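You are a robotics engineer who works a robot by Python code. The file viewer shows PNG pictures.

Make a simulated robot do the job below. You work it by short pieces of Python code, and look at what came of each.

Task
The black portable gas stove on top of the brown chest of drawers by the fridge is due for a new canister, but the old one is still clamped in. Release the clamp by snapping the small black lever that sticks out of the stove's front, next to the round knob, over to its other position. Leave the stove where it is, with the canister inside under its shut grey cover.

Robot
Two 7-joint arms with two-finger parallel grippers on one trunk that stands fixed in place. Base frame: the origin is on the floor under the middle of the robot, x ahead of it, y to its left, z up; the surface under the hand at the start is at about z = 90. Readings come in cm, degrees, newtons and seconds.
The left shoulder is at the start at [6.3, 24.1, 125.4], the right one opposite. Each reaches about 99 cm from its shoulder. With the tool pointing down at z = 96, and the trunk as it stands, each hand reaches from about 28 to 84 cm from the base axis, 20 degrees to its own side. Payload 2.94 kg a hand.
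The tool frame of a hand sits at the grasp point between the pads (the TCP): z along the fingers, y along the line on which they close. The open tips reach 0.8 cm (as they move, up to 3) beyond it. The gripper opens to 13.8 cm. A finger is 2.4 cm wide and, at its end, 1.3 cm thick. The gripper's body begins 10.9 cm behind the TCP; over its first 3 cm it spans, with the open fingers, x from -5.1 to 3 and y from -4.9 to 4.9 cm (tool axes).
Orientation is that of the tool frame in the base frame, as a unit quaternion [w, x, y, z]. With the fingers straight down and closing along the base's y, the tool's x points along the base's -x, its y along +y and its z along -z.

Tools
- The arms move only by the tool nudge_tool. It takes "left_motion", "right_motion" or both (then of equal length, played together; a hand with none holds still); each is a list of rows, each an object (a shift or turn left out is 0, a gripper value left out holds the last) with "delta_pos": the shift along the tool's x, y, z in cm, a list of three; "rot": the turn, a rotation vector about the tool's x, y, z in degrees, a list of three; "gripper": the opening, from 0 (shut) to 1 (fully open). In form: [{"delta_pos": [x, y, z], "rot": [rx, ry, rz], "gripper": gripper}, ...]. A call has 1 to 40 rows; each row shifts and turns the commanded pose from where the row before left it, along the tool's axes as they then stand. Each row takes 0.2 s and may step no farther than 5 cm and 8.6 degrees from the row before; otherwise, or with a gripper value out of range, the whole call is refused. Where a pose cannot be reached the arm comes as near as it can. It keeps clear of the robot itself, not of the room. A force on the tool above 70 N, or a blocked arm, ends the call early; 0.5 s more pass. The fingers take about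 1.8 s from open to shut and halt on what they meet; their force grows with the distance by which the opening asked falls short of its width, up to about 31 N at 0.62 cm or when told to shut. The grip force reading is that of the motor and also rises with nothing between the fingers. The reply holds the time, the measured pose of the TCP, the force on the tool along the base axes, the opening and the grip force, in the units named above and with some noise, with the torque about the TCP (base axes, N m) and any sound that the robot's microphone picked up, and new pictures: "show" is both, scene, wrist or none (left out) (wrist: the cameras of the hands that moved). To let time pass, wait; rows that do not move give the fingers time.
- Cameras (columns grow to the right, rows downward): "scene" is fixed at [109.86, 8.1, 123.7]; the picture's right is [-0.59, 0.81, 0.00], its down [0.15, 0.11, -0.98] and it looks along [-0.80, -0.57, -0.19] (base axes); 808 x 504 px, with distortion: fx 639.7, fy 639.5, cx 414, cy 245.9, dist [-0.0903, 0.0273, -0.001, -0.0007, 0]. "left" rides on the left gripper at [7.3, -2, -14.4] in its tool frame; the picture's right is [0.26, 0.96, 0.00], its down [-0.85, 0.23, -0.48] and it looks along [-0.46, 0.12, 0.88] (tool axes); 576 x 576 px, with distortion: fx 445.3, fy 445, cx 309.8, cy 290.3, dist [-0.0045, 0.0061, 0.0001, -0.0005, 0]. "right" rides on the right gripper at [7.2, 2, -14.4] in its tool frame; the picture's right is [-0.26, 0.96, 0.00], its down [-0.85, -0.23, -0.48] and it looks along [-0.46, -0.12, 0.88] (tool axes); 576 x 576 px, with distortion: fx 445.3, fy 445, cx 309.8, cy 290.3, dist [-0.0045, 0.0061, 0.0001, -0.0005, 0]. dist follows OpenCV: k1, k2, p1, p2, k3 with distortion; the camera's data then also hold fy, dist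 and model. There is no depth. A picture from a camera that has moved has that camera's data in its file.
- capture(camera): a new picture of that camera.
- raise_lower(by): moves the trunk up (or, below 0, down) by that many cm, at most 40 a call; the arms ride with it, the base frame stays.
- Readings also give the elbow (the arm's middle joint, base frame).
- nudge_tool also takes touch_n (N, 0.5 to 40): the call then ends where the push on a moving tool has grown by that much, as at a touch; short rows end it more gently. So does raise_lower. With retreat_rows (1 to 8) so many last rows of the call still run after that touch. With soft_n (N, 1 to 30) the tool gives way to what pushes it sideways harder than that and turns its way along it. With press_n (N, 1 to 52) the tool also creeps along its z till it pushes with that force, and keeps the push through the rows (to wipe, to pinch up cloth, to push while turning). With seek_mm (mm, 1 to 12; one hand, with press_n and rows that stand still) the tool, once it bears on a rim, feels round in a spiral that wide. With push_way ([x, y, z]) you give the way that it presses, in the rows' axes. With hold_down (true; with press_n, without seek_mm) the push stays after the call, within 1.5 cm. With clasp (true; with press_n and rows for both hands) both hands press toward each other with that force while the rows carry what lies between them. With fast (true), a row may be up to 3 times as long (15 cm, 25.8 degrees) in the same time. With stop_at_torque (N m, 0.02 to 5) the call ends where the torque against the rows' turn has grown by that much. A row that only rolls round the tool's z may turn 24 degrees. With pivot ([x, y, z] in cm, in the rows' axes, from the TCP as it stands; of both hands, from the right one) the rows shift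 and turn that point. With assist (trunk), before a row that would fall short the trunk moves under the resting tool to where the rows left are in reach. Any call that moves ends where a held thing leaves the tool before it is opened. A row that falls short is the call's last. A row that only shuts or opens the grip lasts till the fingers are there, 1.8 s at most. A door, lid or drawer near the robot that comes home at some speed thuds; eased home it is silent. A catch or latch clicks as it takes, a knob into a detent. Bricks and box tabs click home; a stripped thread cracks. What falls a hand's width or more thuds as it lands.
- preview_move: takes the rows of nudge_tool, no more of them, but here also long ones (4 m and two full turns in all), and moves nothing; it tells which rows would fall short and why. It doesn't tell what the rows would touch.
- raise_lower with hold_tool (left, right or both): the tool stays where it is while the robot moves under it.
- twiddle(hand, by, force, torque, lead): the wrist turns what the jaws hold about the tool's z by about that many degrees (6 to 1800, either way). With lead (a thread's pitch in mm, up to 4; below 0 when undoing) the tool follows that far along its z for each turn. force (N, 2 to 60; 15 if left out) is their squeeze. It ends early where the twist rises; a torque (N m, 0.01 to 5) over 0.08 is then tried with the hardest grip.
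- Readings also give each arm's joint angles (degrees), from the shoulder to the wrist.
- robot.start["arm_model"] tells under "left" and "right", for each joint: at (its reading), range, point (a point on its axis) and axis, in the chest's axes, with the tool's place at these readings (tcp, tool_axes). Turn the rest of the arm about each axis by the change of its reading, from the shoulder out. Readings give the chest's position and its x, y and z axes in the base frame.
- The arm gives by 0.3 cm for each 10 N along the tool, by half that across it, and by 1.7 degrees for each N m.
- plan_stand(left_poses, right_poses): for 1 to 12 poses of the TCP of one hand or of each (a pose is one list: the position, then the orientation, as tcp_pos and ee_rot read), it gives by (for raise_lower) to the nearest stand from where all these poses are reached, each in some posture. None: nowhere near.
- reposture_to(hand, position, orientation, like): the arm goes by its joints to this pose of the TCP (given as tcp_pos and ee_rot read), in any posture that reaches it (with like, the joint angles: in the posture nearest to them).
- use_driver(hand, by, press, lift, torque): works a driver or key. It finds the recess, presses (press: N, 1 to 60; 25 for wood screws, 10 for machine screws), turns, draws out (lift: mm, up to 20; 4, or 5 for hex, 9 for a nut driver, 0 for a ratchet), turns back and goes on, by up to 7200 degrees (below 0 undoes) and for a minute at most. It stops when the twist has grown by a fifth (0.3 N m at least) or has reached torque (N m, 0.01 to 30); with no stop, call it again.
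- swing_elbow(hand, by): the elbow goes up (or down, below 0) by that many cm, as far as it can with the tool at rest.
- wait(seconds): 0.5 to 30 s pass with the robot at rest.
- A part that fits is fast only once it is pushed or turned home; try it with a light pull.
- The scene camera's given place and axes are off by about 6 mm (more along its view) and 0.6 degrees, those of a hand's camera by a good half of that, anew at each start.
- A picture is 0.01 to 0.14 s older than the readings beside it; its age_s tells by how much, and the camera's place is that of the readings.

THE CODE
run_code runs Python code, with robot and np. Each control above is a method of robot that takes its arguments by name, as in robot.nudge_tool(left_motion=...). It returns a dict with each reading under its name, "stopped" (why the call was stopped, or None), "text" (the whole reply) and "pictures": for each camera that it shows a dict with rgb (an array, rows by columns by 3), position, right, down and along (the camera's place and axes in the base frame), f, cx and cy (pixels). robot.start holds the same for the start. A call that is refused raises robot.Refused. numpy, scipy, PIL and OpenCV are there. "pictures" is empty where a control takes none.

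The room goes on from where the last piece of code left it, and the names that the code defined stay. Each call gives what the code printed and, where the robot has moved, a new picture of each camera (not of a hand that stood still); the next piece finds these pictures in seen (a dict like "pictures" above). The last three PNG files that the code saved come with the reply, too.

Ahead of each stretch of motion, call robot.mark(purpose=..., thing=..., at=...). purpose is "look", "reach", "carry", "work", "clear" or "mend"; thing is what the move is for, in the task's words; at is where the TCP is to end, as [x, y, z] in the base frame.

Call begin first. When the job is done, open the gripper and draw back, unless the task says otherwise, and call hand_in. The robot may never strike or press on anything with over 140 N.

Request:
begin()

```text
The code runs in /workdir/runs/start0.
time: 0.0
left_tcp_pos: [50.82, -5.35, 116.76]
left_ee_rot: [0.0, 0.0, 1.0, 0.0]
left_wrist_force: [0.5, 1.3, -0.3]
left_wrist_torque: [-0.01, -0.02, 0.04]
left_gripper_width: 13.8
left_grasp_force: 0.1
left_joint angles: [107.1, 35.4, -66.6, 100.7, 109.6, -96.6, 90.5]
left_elbow: [41.59, 29.21, 137.43]
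right_tcp_pos: [19.98, -65.92, 121.52]
right_ee_rot: [0.0, 0.0, 1.0, -0.001]
right_wrist_force: [0.4, -1.1, 1.0]
right_wrist_torque: [0.0, 0.02, -0.02]
right_gripper_width: 13.81
right_grasp_force: 0.1
right_joint angles: [125.6, 37.6, 84.7, 114.5, 53.0, 85.2, 51.0]
right_elbow: [34.82, -33.51, 148.18]
trunk travel left (down, up): [-40.0, 33.4]
chest position: [2.14, -0.04, 122.98]
chest axes: [[0.9984, -0.0002, -0.0566], [0.0002, 1.0, 0.0003], [0.0566, -0.0003, 0.9984]]
at 0 s; pictures: scene, right, left
```

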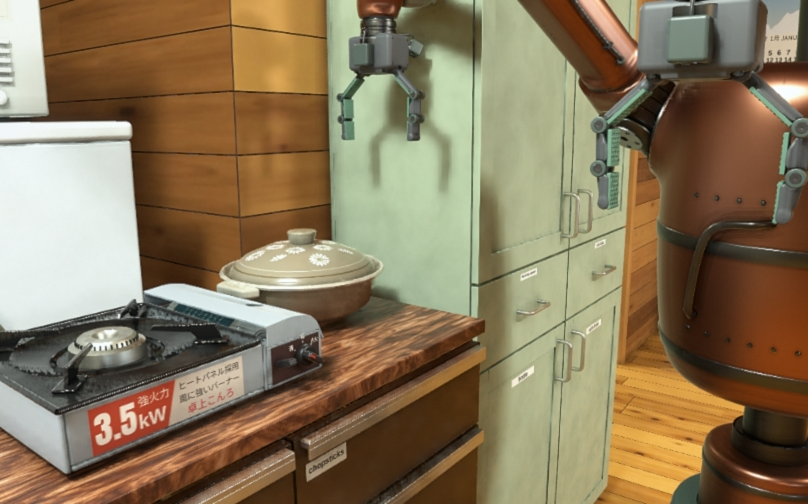

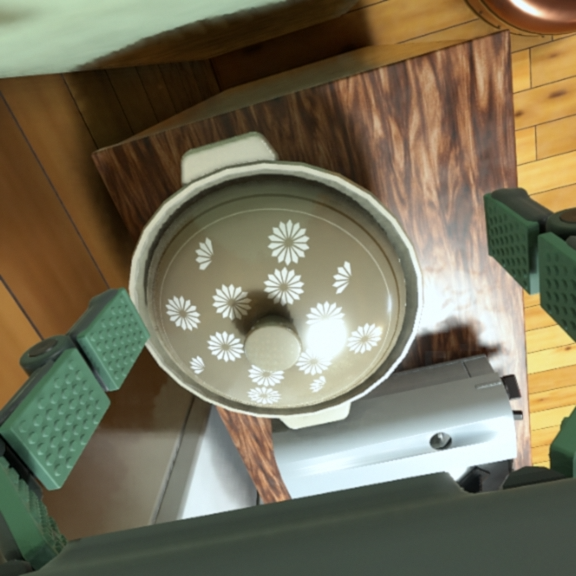

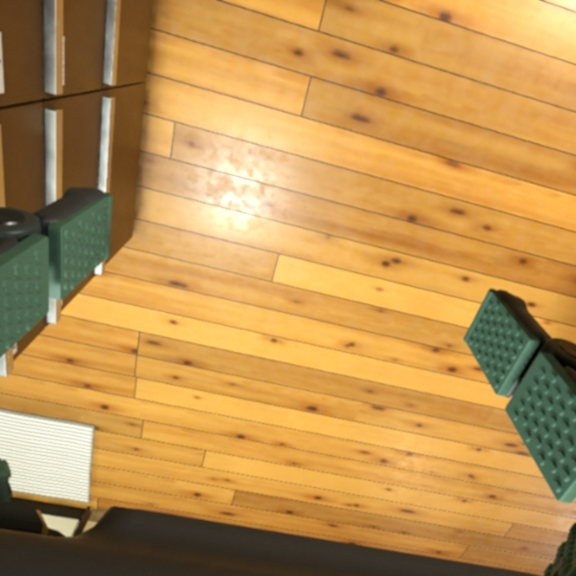

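```python
from PIL import Image
import cv2, json
S=robot.start
print(S.keys())
for k,p in S['pictures'].items():
    print(k,{a:b for a,b in p.items() if a!='rgb'})
def crop(p,box,s,name):
    im=Image.fromarray(p['rgb']).crop(box); im=im.resize((im.width*s,im.height*s),Image.BICUBIC); im.save(name)
crop(S['pictures']['scene'],(240,290,360,410),8,'a.png')
crop(S['pictures']['right'],(420,330,560,490),6,'b.png')
print(S['arm_model'])
```

```text
dict_keys(['stopped', 'text', 'time', 'left_tcp_pos', 'left_ee_rot', 'left_wrist_force', 'left_wrist_torque', 'left_gripper_width', 'left_grasp_force', 'left_joint angles', 'left_elbow', 'right_tcp_pos', 'right_ee_rot', 'right_wrist_force', 'right_wrist_torque', 'right_gripper_width', 'right_grasp_force', 'right_joint angles', 'right_elbow', 'trunk travel left (down, up)', 'chest position', 'chest axes', 'pictures', 'arm_model'])
scene {'position': array([109.86,   8.1 , 123.7 ]), 'right': array([-0.5851,  0.8109,  0.    ]), 'down': array([ 0.1508,  0.1088, -0.9826]), 'along': array([-0.7968, -0.5749, -0.186 ]), 'f': 639.7, 'cx': 414.0, 'cy': 245.9, 'fy': 639.5, 'dist': array([-0.0903,  0.0273, -0.001 , -0.0007,  0.    ]), 'model': 'radial', 'age_s': 0.041}
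right {'position': array([ 12.65, -63.96, 135.97]), 'right': array([2.602e-01, 9.656e-01, 6.000e-04]), 'down': array([ 0.8485, -0.2289,  0.477 ]), 'along': array([ 0.4607, -0.1237, -0.8789]), 'f': 445.3, 'cx': 309.8, 'cy': 290.3, 'fy': 445.0, 'dist': array([-0.0045,  0.0061,  0.0001, -0.0005,  0.    ]), 'model': 'radial', 'age_s': 0.029}
left {'position': array([ 43.62,  -7.21, 131.08]), 'right': array([-2.624e-01,  9.650e-01, -5.000e-04]), 'down': array([0.8485, 0.2309, 0.4762]), 'along': array([ 0.4597,  0.1245, -0.8793]), 'f': 445.3, 'cx': 309.8, 'cy': 290.3, 'fy': 445.0, 'dist': array([-0.0045,  0.0061,  0.0001, -0.0005,  0.    ]), 'model': 'radial', 'age_s': 0.055}
{'left': {'at': [107.05, 35.37, -66.62, 100.74, 109.64, -96.58, 90.52], 'range': [[-66.0, 170.0], [-23.0, 147.0], [-147.0, 147.0], [2.0, 144.0], [-164.0, 164.0], [-115.0, 115.0], [-172.0, 172.0]], 'point': [[1.96, 17.53, 0.0], [4.05, 24.09, 2.7], [14.25, 26.52, 6.73], [38.55, 29.1, 16.71], [41.31, 18.21, 19.22], [47.51, -5.18, 22.3], [47.82, -5.19, 16.81]], 'axis': [[0.0001, -0.9554, -0.2952], [-0.2936, -0.2822, 0.9133], [-0.9082, -0.2159, -0.3586], [0.3879, -0.1119, -0.9149], [0.0146, 0.9932, -0.1153], [-0.9983, 0.0081, -0.0569], [-0.0569, 0.0013, 0.9984]], 'slides': [False, False, False, False, False, False, False], 'tcp': [48.97, -5.21, -3.36], 'tool_axes': [[-0.9984, -0.001, -0.0569], [-0.0009, 1.0, -0.0014], [0.0569, -0.0013, -0.9984]]}, 'right': {'at': [125.56, 37.56, 84.74, 114.53, 53.04, 85.23, 50.98], 'range': [[-66.0, 170.0], [-23.0, 147.0], [-147.0, 147.0], [2.0, 144.0], [-164.0, 164.0], [-115.0, 115.0], [-172.0, 172.0]], 'point': [[1.96, -17.46, 0.01], [3.74, -23.83, 3.32], [12.3, -25.75, 10.33], [31.22, -33.19, 27.17], [26.1, -43.47, 27.86], [16.57, -65.79, 25.37], [16.88, -65.79, 19.88]], 'axis':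 [[-0.0001, -0.9552, 0.2958], [0.5817, -0.2407, -0.777], [0.7624, -0.1714, 0.6239], [0.5533, -0.3273, -0.766], [-0.6218, -0.7742, -0.1184], [0.7756, -0.6297, 0.0443], [0.0567, -0.0004, -0.9984]], 'slides': [False, False, False, False, False, False, False], 'tcp': [18.03, -65.8, -0.29], 'tool_axes': [[-0.9984, 0.0, -0.0567], [0.0001, 1.0, -0.0004], [0.0567, -0.0004, -0.9984]]}}
at 0 s; pictures: a.png, b.png
```

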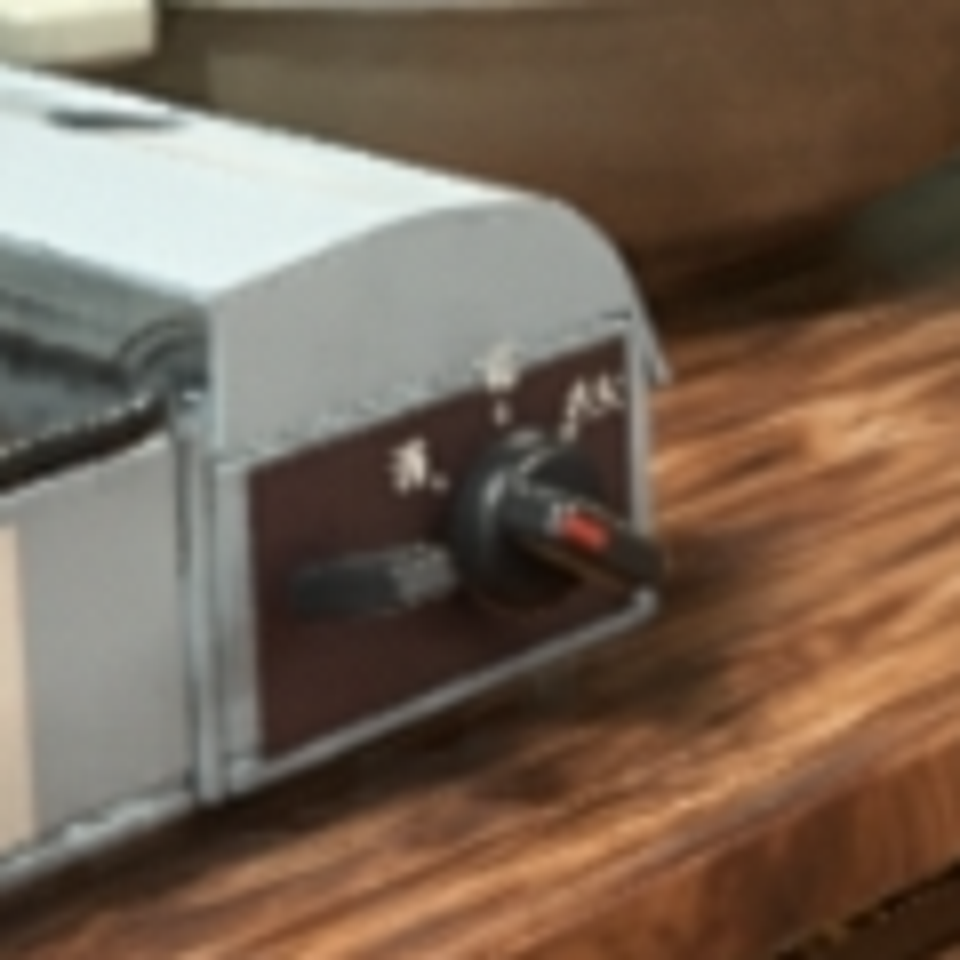

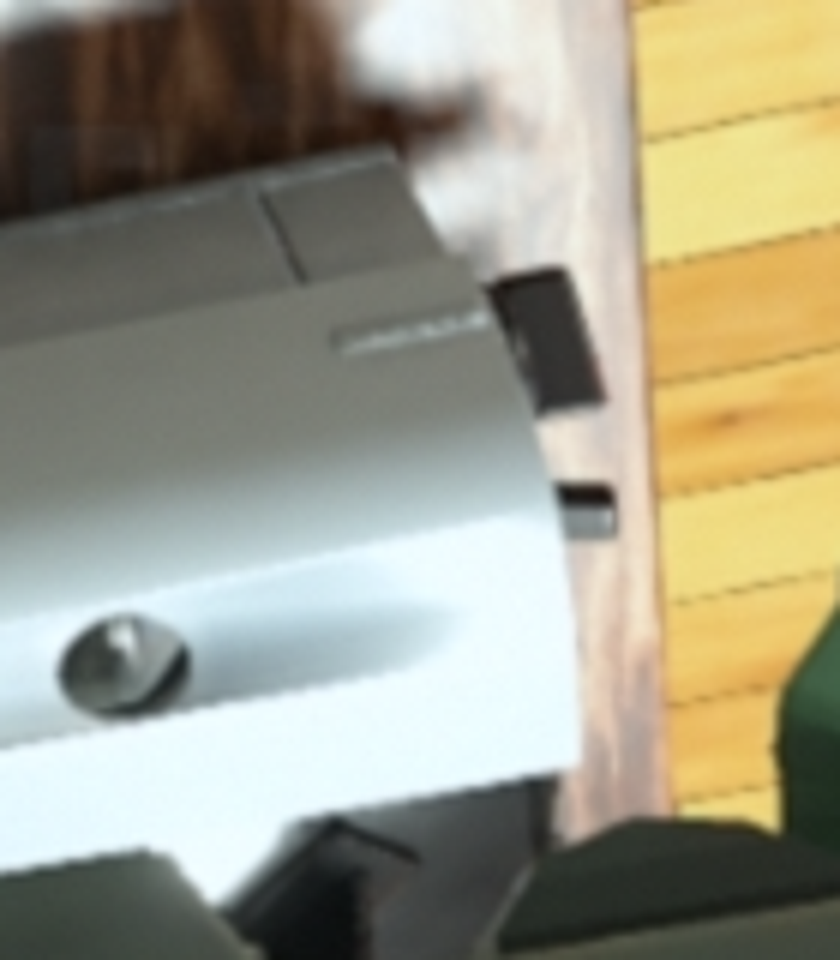

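```python
def ray(p,u,v):
    K=np.array([[p['f'],0,p['cx']],[0,p['fy'],p['cy']],[0,0,1.]])
    x=cv2.undistortPoints(np.array([[[u,v]]],float),K,np.array(p['dist'],float))[0,0]
    d=x[0]*np.array(p['right'])+x[1]*np.array(p['down'])+np.array(p['along'])
    return np.array(p['position'],float),d/np.linalg.norm(d)
def proj(p,X):
    K=np.array([[p['f'],0,p['cx']],[0,p['fy'],p['cy']],[0,0,1.]])
    R=np.array([p['right'],p['down'],p['along']],float)
    Xc=(np.atleast_2d(X)-p['position'])@R.T
    return cv2.projectPoints(Xc.astype(float),np.zeros(3),np.zeros(3),K,np.array(p['dist'],float))[0][:,0]
def tri(*obs):
    A=np.zeros((3,3));b=np.zeros(3);rs=[]
    for p,u,v in obs:
        o,d=ray(p,u,v);M=np.eye(3)-np.outer(d,d);A+=M;b+=M@o;rs.append((o,M))
    X=np.linalg.solve(A,b)
    return X.round(2),[round(np.linalg.norm(M@(X-o)),2) for o,M in rs]
def onz(p,u,v,z):
    o,d=ray(p,u,v);return (o+d*(z-o[2])/d[2]).round(2)
sc=S['pictures']['scene'];rc=S['pictures']['right'];lc=S['pictures']['left']
def A(u,v):return (sc,240+u/8-.5,290+v/8-.5)
def B(u,v):return (rc,420+u/6-.5,330+v/6-.5)
print('lever tip',tri(A(440,572),B(613,515)))
print('knob tip far',tri(A(660,575),B(568,270)))
print('knob tip near',tri(A(560,520),B(605,400)))
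print('cover corner',tri(A(210,300),B(582,765)))
print('body bottom corner',tri(A(655,605),B(392,150)))
print('chest corner',tri((sc,485,321),(rc,509,31)))
print('hole',tri(A(115,120),B(125,665)))
print('pot knob',tri((sc,302,231),(rc,272,346)))
for uv in [(485,321),(290,424),(150,497),(70,474),(266,390),(322,366)]:
    print(uv,onz(sc,*uv,90))
for uv in [(509,31),(517,200),(530,440),(95,152)]:
    print(uv,onz(rc,*uv,90))
for i in range(4):
    c=robot.capture(camera='scene')
print(c.keys())
ims=[robot.capture(camera='scene')['pictures']['scene']['rgb'].astype(float) for i in range(12)]
m=np.mean(ims,0)
im=Image.fromarray((255*(m/255)**0.6).astype(np.uint8)).crop((255,320,335,400));im.resize((960,960),Image.LANCZOS).save('a.png')
im=Image.fromarray(m.astype(np.uint8)).crop((0,200,500,504));im.resize((1500,912),Image.LANCZOS).save('b.png')
```

```text
lever tip (array([ 57.6 , -48.65,  94.88]), [np.float64(0.5), np.float64(0.5)])
knob tip far (array([ 52.53, -48.69,  93.19]), [np.float64(0.39), np.float64(0.39)])
knob tip near (array([ 54.66, -48.73,  94.78]), [np.float64(0.34), np.float64(0.34)])
cover corner (array([ 59.47, -51.25,  99.29]), [np.float64(0.3), np.float64(0.3)])
body bottom corner (array([ 50.08, -51.34,  91.31]), [np.float64(0.46), np.float64(0.46)])
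chest corner (array([ 15.53, -45.51,  89.61]), [np.float64(0.8), np.float64(0.8)])
hole (array([ 54.16, -59.63,  99.53]), [np.float64(0.25), np.float64(0.25)])
pot knob (array([ 32.39, -72.29, 105.75]), [np.float64(0.39), np.float64(0.39)])
(485, 321) [ 15.58 -44.6   90.  ]
(290, 424) [ 63.26 -43.11  90.  ]
(150, 497) [ 81.69 -42.45  90.  ]
(70, 474) [ 84.4  -52.37  90.  ]
(266, 390) [ 58.37 -52.74  90.  ]
(322, 366) [ 47.84 -52.81  90.  ]
(509, 31) [ 15.92 -46.37  90.  ]
(517, 200) [ 31.95 -46.39  90.  ]
(530, 440) [ 68.7  -46.19  90.  ]
(95, 152) [ 15.84 -87.15  90.  ]
dict_keys(['stopped', 'text', 'taken', 'pictures'])
at 0 s; pictures: a.png, b.png
```

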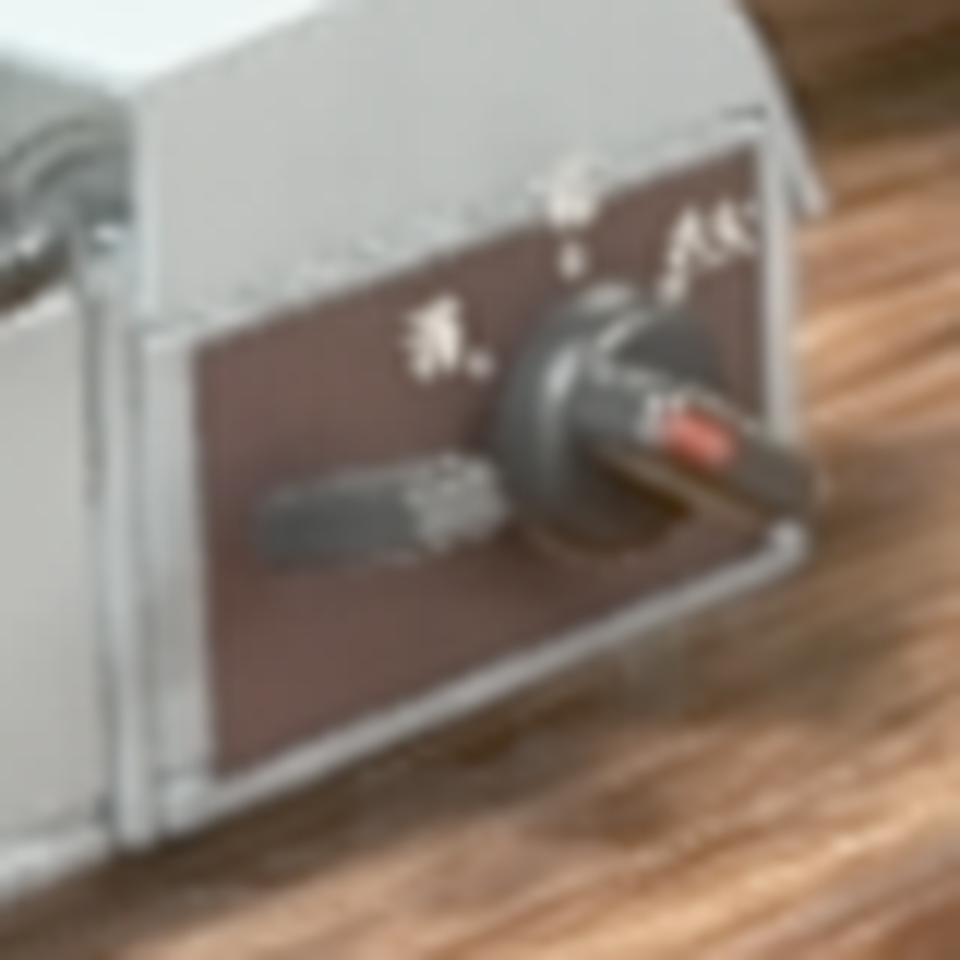

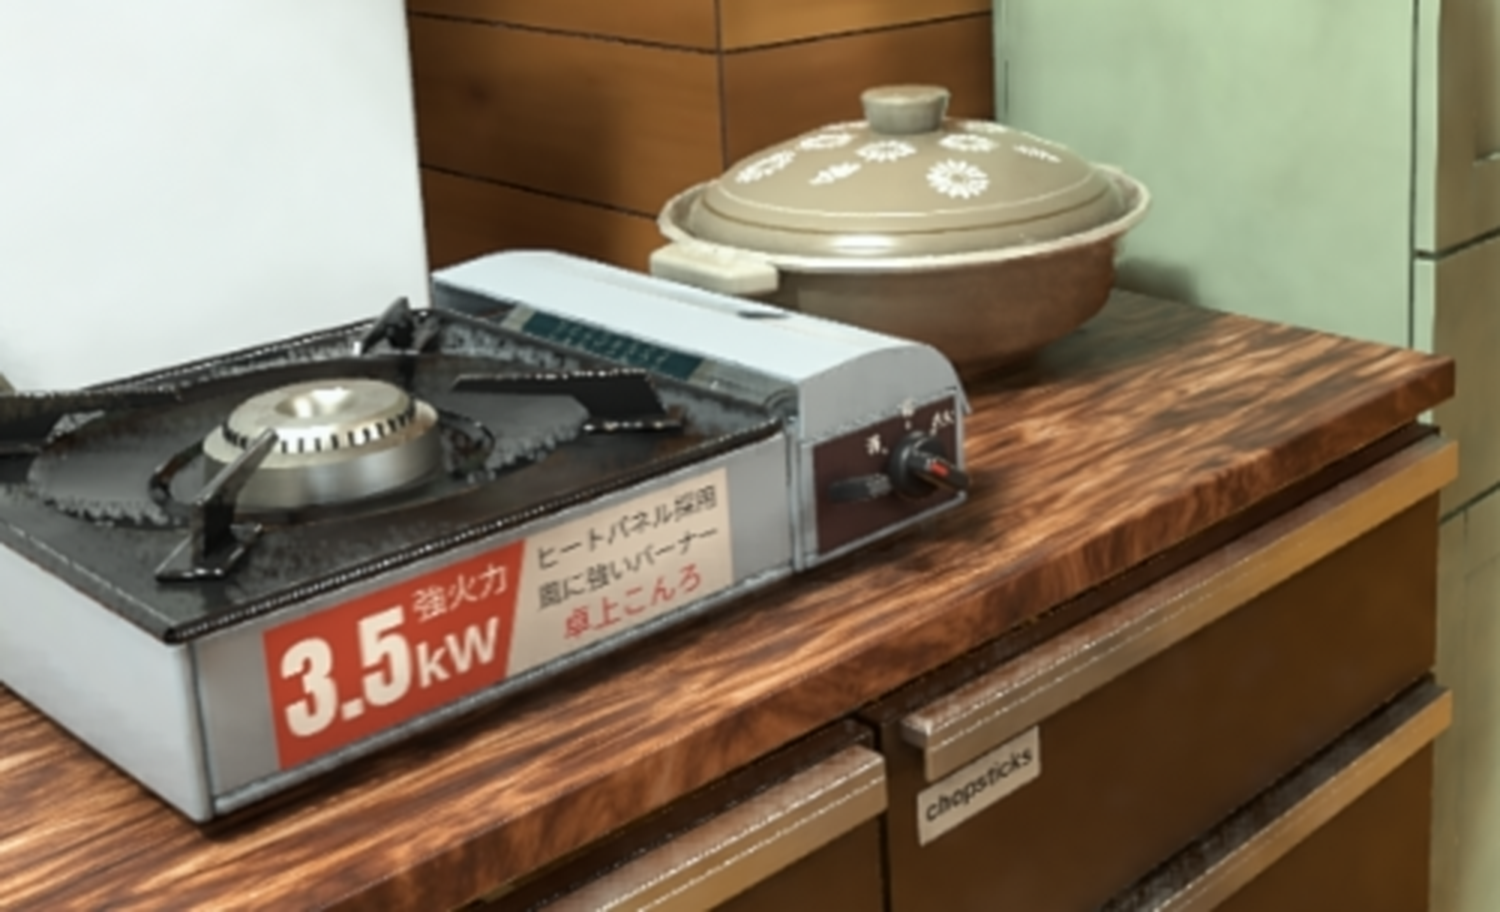

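```python
from scipy.spatial.transform import Rotation as Ro, Slerp
def C(u,v):return (sc,255+u/12-.5,320+v/12-.5)
def plane(o1,o2):
    o,d1=ray(*o1);o,d2=ray(*o2);n=np.cross(d1,d2);return n/np.linalg.norm(n)
n1=plane(C(280,568),C(430,548));n2=plane(B(558,482),B(612,486))
d=np.cross(n1,n2);d/=np.linalg.norm(d);print('lever dir',d)
def q2R(q):return Ro.from_quat([q[1],q[2],q[3],q[0]])
def R2q(R):
    q=R.as_quat();return [q[3],q[0],q[1],q[2]]
def rows_from(p0,R0,poses,grips=None):
    rows=[];p=np.array(p0,float);R=R0
    for i,(pp,RR) in enumerate(poses):
        r={'delta_pos':R.inv().apply(np.array(pp)-p).tolist(),'rot':np.degrees((R.inv()*RR).as_rotvec()).tolist()}
        if grips is not None and grips[i] is not None:r['gripper']=float(grips[i])
        rows.append(r);p=np.array(pp,float);R=RR
    return rows
def Rt(t,yaw=0):
    t=np.radians(t)
    return Ro.from_euler('z',yaw,degrees=True)*Ro.from_matrix(np.array([[0,np.cos(t),-np.sin(t)],[1,0,0],[0,-np.sin(t),-np.cos(t)]]).T)
p0=np.array(S['right_tcp_pos']);R0=q2R(S['right_ee_rot'])
def path(p0,R0,p1,R1,ctrl,n):
    sl=Slerp([0,1],Ro.concatenate([R0,R1]));out=[]
    for i in range(1,n+1):
        u=i/n;s=0.5*u+0.5*(3*u*u-2*u**3)
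        out.append(((1-s)**2*p0+2*s*(1-s)*np.array(ctrl)+s*s*np.array(p1),sl(s)))
    return out
for t,yaw in [(25,0),(30,0),(20,0)]:
    R1=Rt(t,yaw);p1=np.array([58,-45,104.5])
    P=path(p0,R0,p1,R1,[50,-48,121],16)+[(np.array([58,-47.5,96]),R1)]
    r=robot.preview_move(right_motion=rows_from(p0,R0,P));print(t,r['text'])
```

```text
lever dir [-0.05035206 -0.94515143 -0.32272811]
25 right hand would fall short: row 13, 14, 15, 16, 17 (row 13: joint 7 at its end (1 is at the shoulder); short by 1.1 cm and 3.0 degrees; another posture of the arm reaches the last pose; with assist the robot looks for a place from which the rows are in reach)
30 right hand would fall short: row 13, 14, 15, 16, 17 (row 13: joint 7 at its end (1 is at the shoulder); short by 1.3 cm and 3.0 degrees; another posture of the arm reaches the last pose; with assist the robot looks for a place from which the rows are in reach)
20 right hand would fall short: row 13, 14, 15, 16, 17 (row 13: joint 7 at its end (1 is at the shoulder); short by 0.9 cm and 2.0 degrees; another posture of the arm reaches the last pose; with assist the robot looks for a place from which the rows are in reach)
at 0 s; pictures: scene
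```

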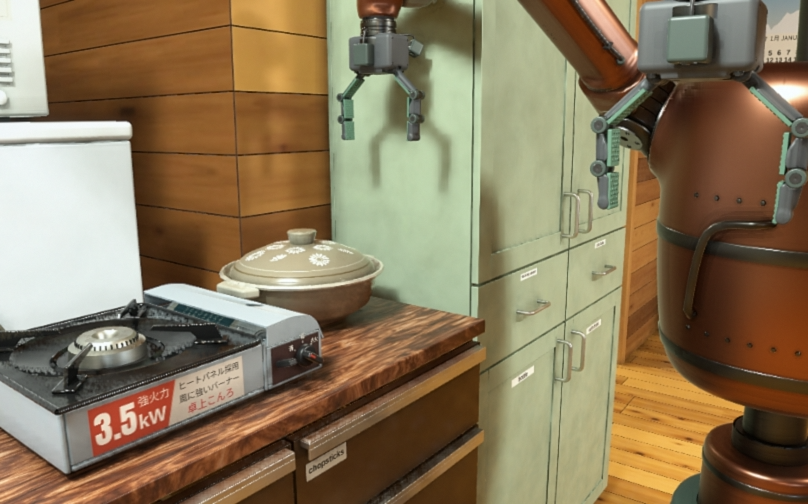

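```python
R1=Ro.from_euler('x',-25,degrees=True)*Ro.from_matrix(np.diag([-1,1,-1.]))
print(R1.as_matrix().round(2))
p1=np.array([58,-46.3,102.5])
P=path(p0,R0,p1,R1,[54,-46,121],16)
r=robot.preview_move(right_motion=rows_from(p0,R0,P+[(np.array([58,-47.3,95]),R1)]));print(r['text'])
rows=rows_from(p0,R0,P,[max(0,1-(i+1)/12) for i in range(16)])
print([round(np.linalg.norm(x['delta_pos']),1) for x in rows])
print(np.array([p for p,_ in P]).round(1))
```

```text
[[-1.    0.    0.  ]
 [ 0.    0.91 -0.42]
 [-0.   -0.42 -0.91]]
every row is in reach
[np.float64(2.9), np.float64(3.5), np.float64(4.0), np.float64(4.2), np.float64(4.3), np.float64(4.2), np.float64(4.1), np.float64(3.8), np.float64(3.5), np.float64(3.2), np.float64(2.9), np.float64(2.6), np.float64(2.3), np.float64(2.0), np.float64(1.7), np.float64(1.4)]
[[ 22.4 -64.5 121.5]
 [ 25.5 -62.7 121.3]
 [ 28.9 -60.7 121. ]
 [ 32.6 -58.7 120.6]
 [ 36.3 -56.6 119.9]
 [ 39.9 -54.6 119. ]
 [ 43.4 -52.7 117.9]
 [ 46.5 -51.1 116.5]
 [ 49.3 -49.6 114.9]
 [ 51.6 -48.5 113.1]
 [ 53.6 -47.6 111.2]
 [ 55.1 -47.  109.3]
 [ 56.3 -46.6 107.3]
 [ 57.1 -46.4 105.5]
 [ 57.7 -46.3 103.8]
 [ 58.  -46.3 102.5]]
at 0 s; pictures: scene
```

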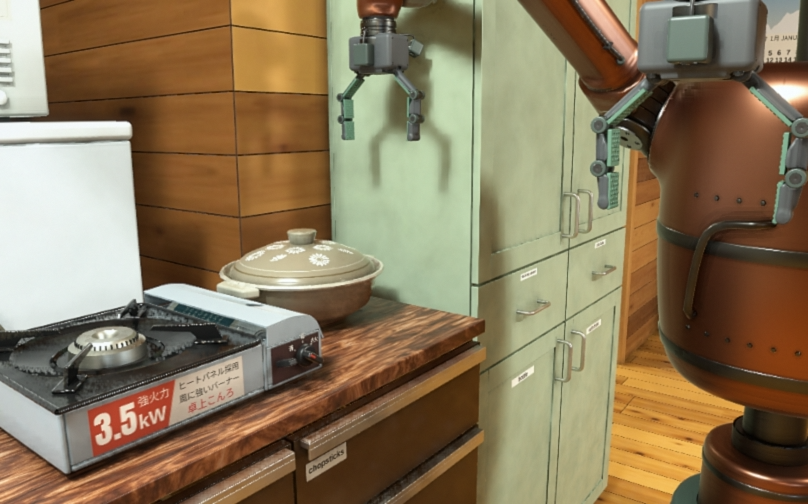

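```python
robot.mark(purpose='reach',thing='small black lever on the stove front',at=p1.tolist())
rows=rows_from(p0,R0,P,[max(0,1-(i+1)/11) for i in range(16)])
r=robot.nudge_tool(right_motion=rows,show='both');print(r['text'])
r1=r
```

```text
time: 4.4
left_tcp_pos: [50.8, -5.3, 116.73]
left_ee_rot: [0.0, 0.0, 1.0, 0.0]
left_wrist_force: [-0.2, -0.1, 1.0]
left_wrist_torque: [0.0, -0.02, 0.0]
left_gripper_width: 13.8
left_grasp_force: 0.0
left_joint angles: [106.9, 35.3, -66.7, 100.8, 109.5, -96.5, 90.5]
left_elbow: [41.29, 28.94, 137.44]
right_tcp_pos: [58.26, -46.06, 102.51]
right_ee_rot: [-0.001, 0.001, 0.976, -0.216]
right_wrist_force: [0.7, -0.4, 0.7]
right_wrist_torque: [-0.04, 0.03, -0.02]
right_gripper_width: 0.01
right_grasp_force: 24.7
right_joint angles: [129.6, 6.6, 144.3, 103.7, 45.6, 38.4, 127.6]
right_elbow: [37.13, -12.65, 143.82]
right joints allow a turn about the tool's z of: [0.0, -300.0]
trunk travel left (down, up): [-40.0, 33.4]
chest position: [2.12, -0.02, 123.01]
chest axes: [[0.9984, 0.0, -0.0561], [0.0, 1.0, -0.0001], [0.0561, 0.0001, 0.9984]]
at 4 s; pictures: scene, right
```

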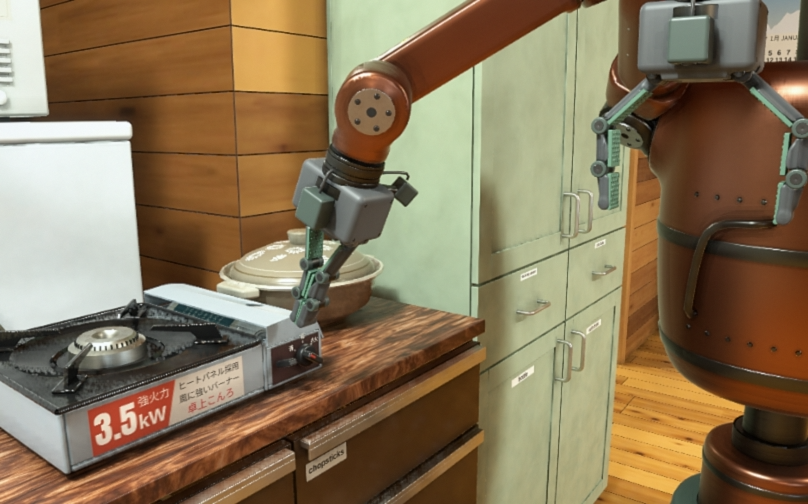

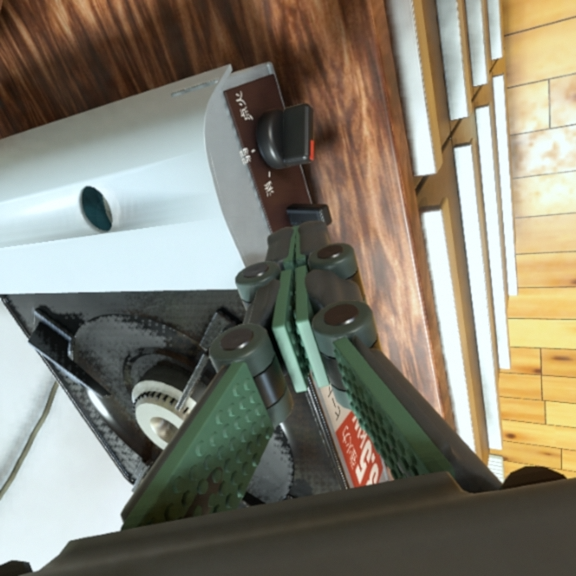

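```python
def avg(cam,n=8):
    ps=[robot.capture(camera=cam)['pictures'][cam] for i in range(n)]
    p=dict(ps[-1]);p['rgb']=np.mean([q['rgb'].astype(float) for q in ps],0).astype(np.uint8)
    for k in ['position','right','down','along']:p[k]=np.mean([q[k] for q in ps],0)
    return p
def cropg(p,box,s,name,g=0.6):
    im=Image.fromarray((255*(p['rgb']/255.)**g).astype(np.uint8)).crop(box);im.resize((im.width*s,im.height*s),Image.BICUBIC).save(name)
rc2=avg('right');sc2=avg('scene')
cropg(rc2,(220,90,380,280),5,'a.png');cropg(sc2,(250,280,350,400),8,'b.png')
print({k:v for k,v in rc2.items() if k!='rgb'})
```

```text
{'position': array([ 50.87, -38.14, 114.93]), 'right': array([ 0.2631,  0.8756, -0.4051]), 'down': array([ 0.8492, -0.0109,  0.528 ]), 'along': array([ 0.4579, -0.483 , -0.7464]), 'f': 445.3, 'cx': 309.8, 'cy': 290.3, 'fy': 445.0, 'dist': array([-0.0045,  0.0061,  0.0001, -0.0005,  0.    ]), 'model': 'radial', 'age_s': 0.036}
at 4 s; pictures: a.png, b.png
```

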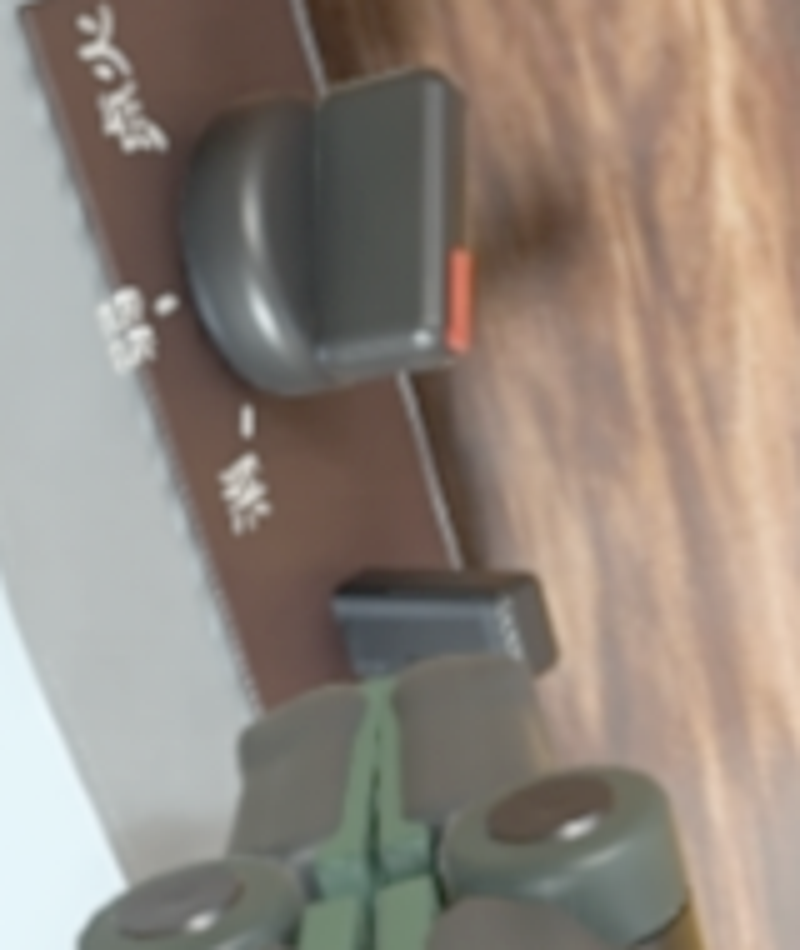

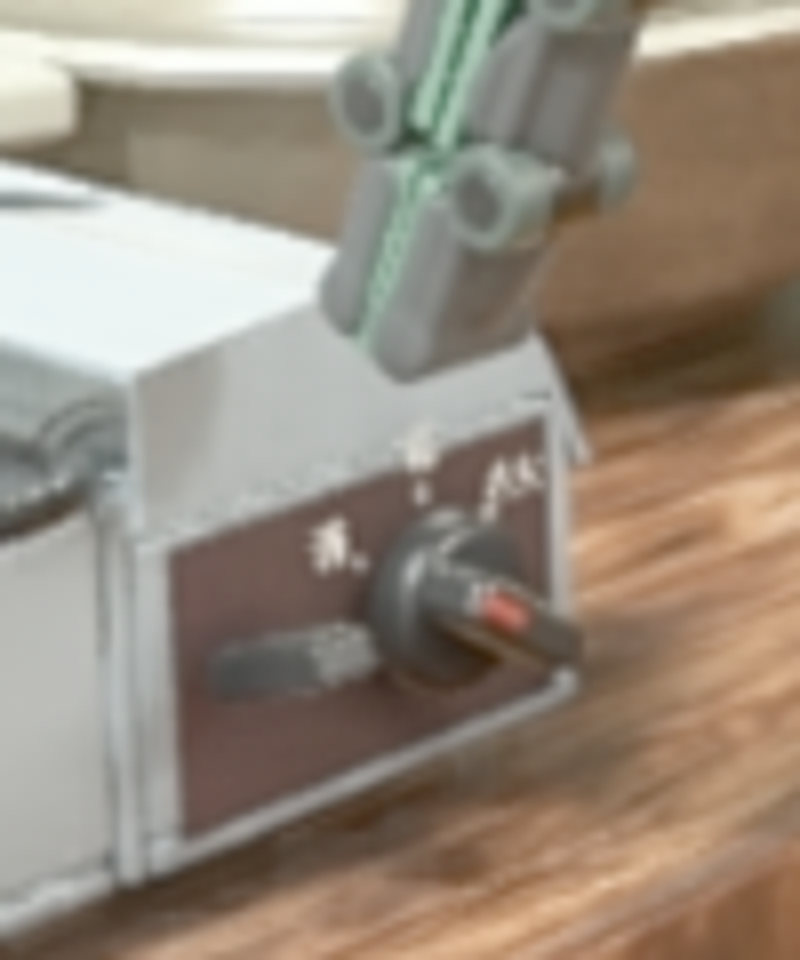

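```python
def D(u,v):return (rc2,220+u/5-.5,90+v/5-.5)
def E(u,v):return (sc2,250+u/8-.5,280+v/8-.5)
print('red mark',tri(D(460,300),E(505,610)))
print('tick top',tri(D(168,305),E(422,492)))
print('tick off',tri(D(247,422),E(360,562)))
print('lever tip top -x corner',tri(D(503,600),E(362,625)), tri(D(503,600),B(612,505)))
print('lever tip bottom -x corner',tri(D(535,575),E(378,660)),tri(D(535,575),B(612,484)))
print('lever root top -x',tri(D(335,597),B(558,503)))
print('hole',tri((rc2,95.5,208),B(125,665)),tri((rc2,95.5,208),A(115,120)))
print('body corner',tri((rc2,271,62),B(392,150)),tri((rc2,271,62),A(655,605)))
print('knob far',tri(D(440,72),B(568,270)),'near',tri(D(450,360),B(605,400)))
tcp=np.array(r1['right_tcp_pos']);Rn=q2R(r1['right_ee_rot'])
for dz in [0.8,1.5,2,2.5,3]:
    a=tcp+Rn.apply([1.2,0,dz]);b=tcp+Rn.apply([-1.2,0,dz])
    print(dz,a.round(2),((proj(rc2,a)+.5-[220,90])*5).round(),((proj(sc2,b)+.5-[250,280])*8).round())
def ony(p,u,v,y):
    o,d=ray(p,u,v);return (o+d*(y-o[1])/d[1]).round(2)
for y in [-51.5,-51,-50.5]:print('root',ony(*D(335,597),y),ony(*E(215,655),y),ony(*E(222,700),y))
```

```text
red mark (array([ 54.78, -48.14,  94.88]), [np.float64(0.44), np.float64(0.44)])
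tick top (array([ 54.08, -50.58,  96.19]), [np.float64(0.4), np.float64(0.4)])
tick off (array([ 55.5 , -50.61,  95.4 ]), [np.float64(0.42), np.float64(0.42)])
lever tip top -x corner (array([ 57.69, -48.27,  95.48]), [np.float64(0.39), np.float64(0.39)]) (array([ 58.1 , -48.95,  94.76]), [np.float64(0.13), np.float64(0.13)])
lever tip bottom -x corner (array([ 57.62, -48.08,  94.95]), [np.float64(0.44), np.float64(0.44)]) (array([ 58.03, -48.75,  94.27]), [np.float64(0.13), np.float64(0.13)])
lever root top -x (array([ 57.4 , -50.33,  95.4 ]), [np.float64(0.39), np.float64(0.39)])
hole (array([ 54.97, -59.78,  99.24]), [np.float64(0.13), np.float64(0.13)]) (array([ 54.8 , -58.71,  99.88]), [np.float64(0.22), np.float64(0.22)])
body corner (array([ 50.8 , -51.59,  90.97]), [np.float64(0.06), np.float64(0.06)]) (array([ 50.61, -50.79,  91.67]), [np.float64(0.47), np.float64(0.47)])
knob far (array([ 53.07, -48.96,  93.1 ]), [np.float64(0.11), np.float64(0.11)]) near (array([ 55.53, -48.91,  94.46]), [np.float64(0.21), np.float64(0.21)])
0.8 [ 57.06 -46.39 101.79] [[415. 791.]] [[324. 271.]]
1.5 [ 57.06 -46.69 101.15] [[416. 755.]] [[312. 308.]]
2 [ 57.06 -46.9  100.7 ] [[416. 732.]] [[304. 335.]]
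2.5 [ 57.05 -47.11 100.25] [[417. 709.]] [[295. 361.]]
3 [ 57.05 -47.32  99.79] [[418. 687.]] [[287. 387.]]
root [ 58.19 -51.5   94.09] [ 57.45 -51.5   93.95] [ 57.35 -51.5   93.15]
root [ 57.92 -51.    94.87] [ 57.89 -51.    94.2 ] [ 57.79 -51.    93.41]
root [ 57.65 -50.5   95.65] [ 58.33 -50.5   94.45] [ 58.23 -50.5   93.66]
at 4 s; pictures: none, as the robot has not moved
```

```python
from scipy.optimize import least_squares
def adj(p,x):
    Rm=np.array([p['right'],p['down'],p['along']]).T
    q=dict(p);q['position']=np.array(p['position'])+Rm@x[:3]
    M=Rm@Ro.from_rotvec(np.radians(x[3:])).as_matrix()
    q['right'],q['down'],q['along']=M.T;return q
pts={'red':[D(460,300),E(505,610)],'t1':[D(168,305),E(422,492)],'t2':[D(247,422),E(360,562)],
'ltip':[D(503,600),E(362,625),B(612,505)],'ltipb':[D(535,575),E(378,660),B(612,484)],
'hole':[(rc2,95.5,208),B(125,665),A(115,120)],'bc':[(rc2,271,62),B(392,150),A(655,605)],
'kf':[D(440,72),B(568,270),E(580,650)],'kn':[D(450,360),B(605,400),E(485,595)],
'cc':[(sc,485,321),(rc,509,31)],'pk':[(sc,302,231),(rc,272,346)],'cov':[A(210,300),B(582,765)],
'pan':[D(22,8),E(547,412)]}
names=list(pts);X0=np.concatenate([tri(*pts[n])[0] for n in names])
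def res(x):
    cam={id(sc):adj(sc,x[:6]),id(sc2):adj(sc2,x[:6]),id(rc):adj(rc,x[6:12]),id(rc2):adj(rc2,x[6:12])}
    o=list(x[:3]/[.4,.4,.8])+list(x[3:6]/.4)+list(x[6:9]/.25)+list(x[9:12]/.25)+[(x[12]-2.7)/.4]
    for i,n in enumerate(names):
        for p,u,v in pts[n]:o+=list((proj(cam[id(p)],x[13+3*i:16+3*i])[0]-[u,v])/1.2)
    for (p,u,v),l in [(D(378,680),[1.1,0,x[12]]),(E(362,345),[-1.1,0,x[12]])]:
        o+=list((proj(cam[id(p)],tcp+Rn.apply(l))[0]-[u,v])/1.0)
    return np.array(o)
sol=least_squares(res,np.r_[np.zeros(12),2.7,X0]);x=sol.x
print(x[:13].round(2),sol.cost)
for i,n in enumerate(names):print(n,x[13+3*i:16+3*i].round(2))
xs,xr=x[:6],x[6:12]
print('root',tri((adj(rc2,xr),*D(335,597)[1:]),(adj(rc,xr),*B(558,503)[1:])))
for y in [-51.3,-51,-50.7]:print(ony(adj(rc2,xr),*D(335,597)[1:],y),ony(adj(sc2,xs),*E(215,655)[1:],y))
print('tip +x',tri((adj(rc2,xr),*D(553,665)[1:]),(adj(sc2,xs),*E(325,683)[1:])))
```

```text
[-0.33  0.13  0.14 -0.16 -0.5   0.1   0.31  0.21 -0.05 -0.16  0.11  0.15
  2.69] 5.361035337851263
red [ 55.44 -48.46  94.46]
t1 [ 54.7  -51.02  95.69]
t2 [ 56.17 -51.03  94.94]
ltip [ 58.42 -48.58  95.05]
ltipb [ 58.36 -48.38  94.55]
hole [ 55.36 -59.47  99.35]
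bc [ 51.18 -51.19  91.18]
kf [ 53.47 -48.64  93.23]
kn [ 55.9  -48.55  94.8 ]
cc [ 16.38 -45.75  89.53]
pk [ 33.53 -72.5  105.28]
cov [ 60.72 -50.99  99.21]
pan [ 51.73 -51.14  96.27]
root (array([ 57.74, -49.97,  95.62]), [np.float64(0.27), np.float64(0.27)])
[ 58.59 -51.3   93.89] [ 59.03 -51.3   94.14]
[ 58.42 -51.    94.36] [ 59.29 -51.    94.29]
[ 58.25 -50.7   94.83] [ 59.55 -50.7   94.44]
tip +x (array([ 59.39, -48.44,  94.49]), [np.float64(0.05), np.float64(0.05)])
at 4 s; pictures: none, as the robot has not moved
```

```python
off=R1.apply([0,0,2.7])
a=np.array([58.9,-48.6,96.0])-off
b=np.array([58.9,-48.6,93.3])-off
robot.mark(purpose='reach',thing='small black lever on the stove front',at=a.tolist())
P=path(tcp,Rn,a,R1,[58.9,a[1],a[2]+2],5)
r=robot.nudge_tool(right_motion=rows_from(tcp,Rn,P),touch_n=6)
print(r['stopped'],r['right_tcp_pos'],r['right_wrist_force'],a)
if not r['stopped']:
    robot.mark(purpose='work',thing='small black lever on the stove front',at=b.tolist())
    P=[(a+(b-a)*(i+1)/11,R1) for i in range(11)]
    r=robot.nudge_tool(right_motion=rows_from(a,R1,P),touch_n=14,show='both');print(r['text'])
    cropg(avg('right'),(220,90,380,280),5,'a.png');cropg(avg('scene'),(250,290,350,410),8,'b.png')
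```

```text
None [58.74, -47.43, 98.43] [-0.3, -0.3, 0.1] [ 58.9        -47.45893069  98.44703102]
time: 9.4
left_tcp_pos: [50.64, -5.23, 116.85]
left_ee_rot: [0.0, 0.0, 1.0, 0.0]
left_wrist_force: [0.2, 0.1, -0.7]
left_wrist_torque: [-0.06, -0.02, -0.01]
left_gripper_width: 13.8
left_grasp_force: 0.1
left_joint angles: [107.2, 35.4, -66.5, 100.7, 109.8, -96.7, 90.5]
left_elbow: [41.26, 29.14, 137.63]
right_tcp_pos: [58.78, -47.74, 96.09]
right_ee_rot: [-0.001, 0.001, 0.976, -0.216]
right_wrist_force: [-0.9, 0.0, 4.5]
right_wrist_torque: [-0.03, 0.0, 0.0]
right_gripper_width: 0.01
right_grasp_force: 24.8
right_joint angles: [120.4, 3.4, 142.3, 103.1, 59.8, 36.9, 119.5]
right_elbow: [40.08, -12.29, 137.66]
right joints allow a turn about the tool's z of: [0.0, -290.0]
trunk travel left (down, up): [-40.0, 33.4]
chest position: [2.08, -0.09, 122.77]
chest axes: [[0.9984, -0.0001, -0.0571], [0.0001, 1.0, -0.0002], [0.0571, 0.0002, 0.9984]]
at 11 s; pictures: scene, right, a.png, b.png
```

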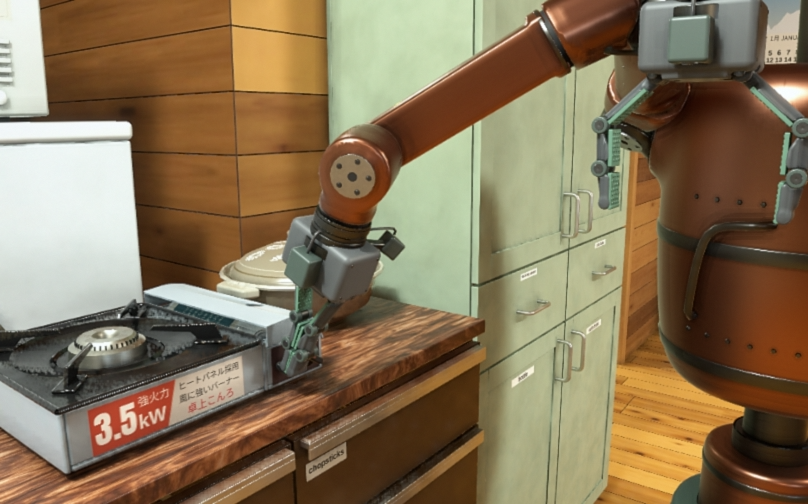

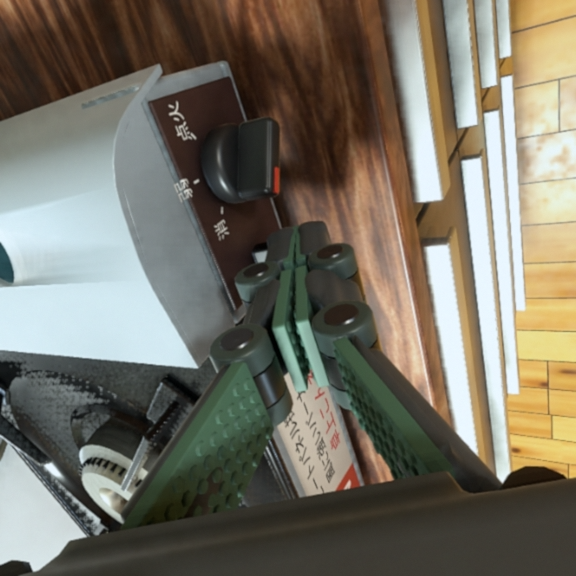

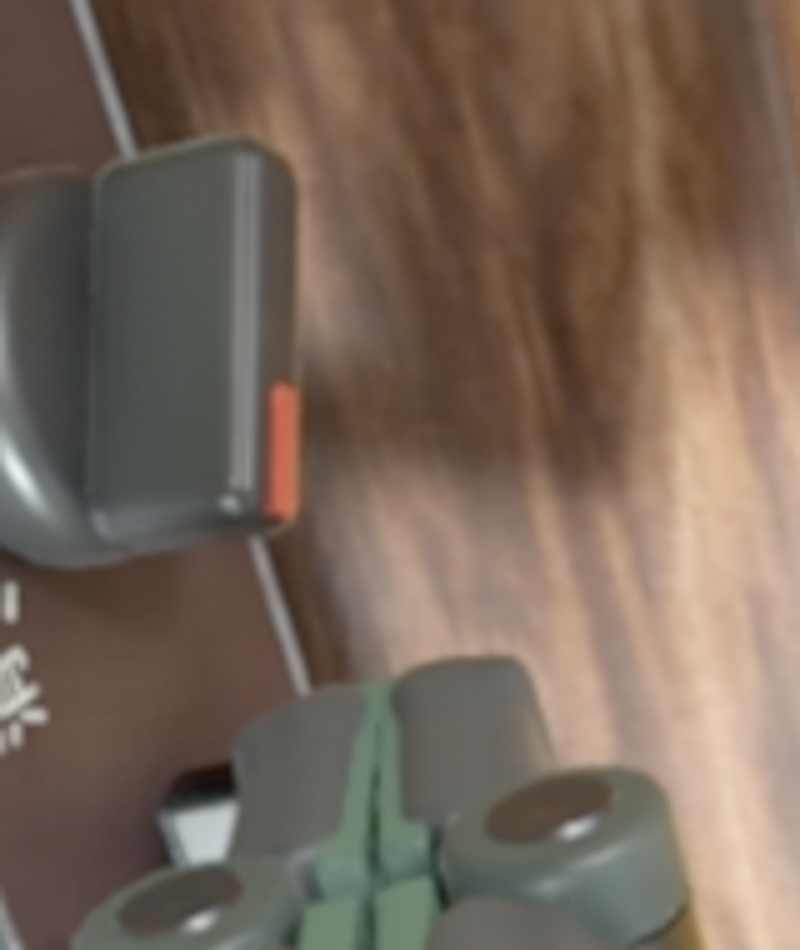

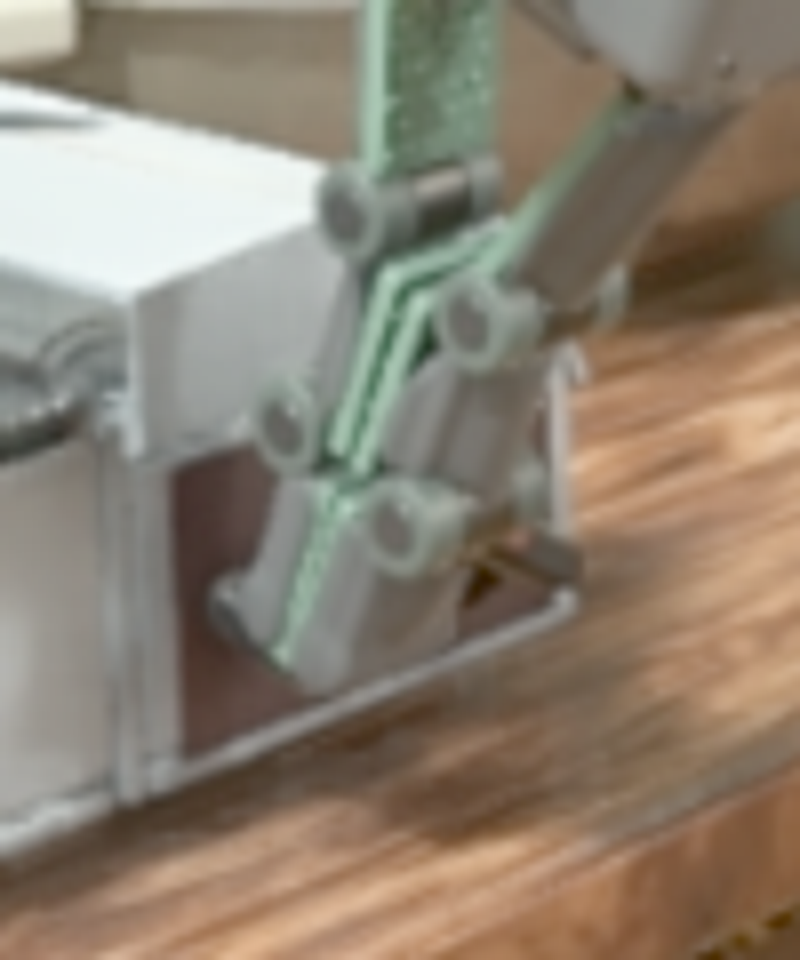

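```python
c=b+[0,0,-0.6]
robot.mark(purpose='work',thing='small black lever on the stove front',at=c.tolist())
P=[(b+(c-b)*(i+1)/5,R1) for i in range(5)]
r=robot.nudge_tool(right_motion=rows_from(b,R1,P),touch_n=5,show='both');print(r['text'])
cropg(avg('right'),(220,90,380,280),5,'a.png');cropg(avg('scene'),(250,290,350,410),8,'b.png')
```

```text
time: 12.3
left_tcp_pos: [50.67, -5.22, 116.82]
left_ee_rot: [0.0, -0.001, 1.0, 0.0]
left_wrist_force: [-0.2, 0.5, -0.3]
left_wrist_torque: [0.02, -0.03, 0.02]
left_gripper_width: 13.8
left_grasp_force: 0.0
left_joint angles: [107.2, 35.4, -66.5, 100.7, 109.8, -96.7, 90.5]
left_elbow: [41.26, 29.14, 137.63]
right_tcp_pos: [58.79, -47.71, 96.08]
right_ee_rot: [-0.002, 0.001, 0.976, -0.216]
right_wrist_force: [0.1, 0.4, 0.2]
right_wrist_torque: [0.03, 0.0, 0.01]
right_gripper_width: 0.01
right_grasp_force: 24.5
right_joint angles: [120.4, 3.3, 142.2, 103.1, 59.9, 37.2, 119.5]
right_elbow: [40.03, -12.09, 137.39]
right joints allow a turn about the tool's z of: [0.0, -290.0]
trunk travel left (down, up): [-39.8, 33.6]
chest position: [2.12, -0.1, 122.75]
chest axes: [[0.9983, 0.0001, -0.0575], [-0.0001, 1.0, -0.0001], [0.0575, 0.0001, 0.9983]]
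stopped in row 4 (right hand): the force on the tool changed by as much as was asked; the commanded pose now lies on the row's line, as far along as the tool got
at 12 s; pictures: scene, a.png, b.png
```

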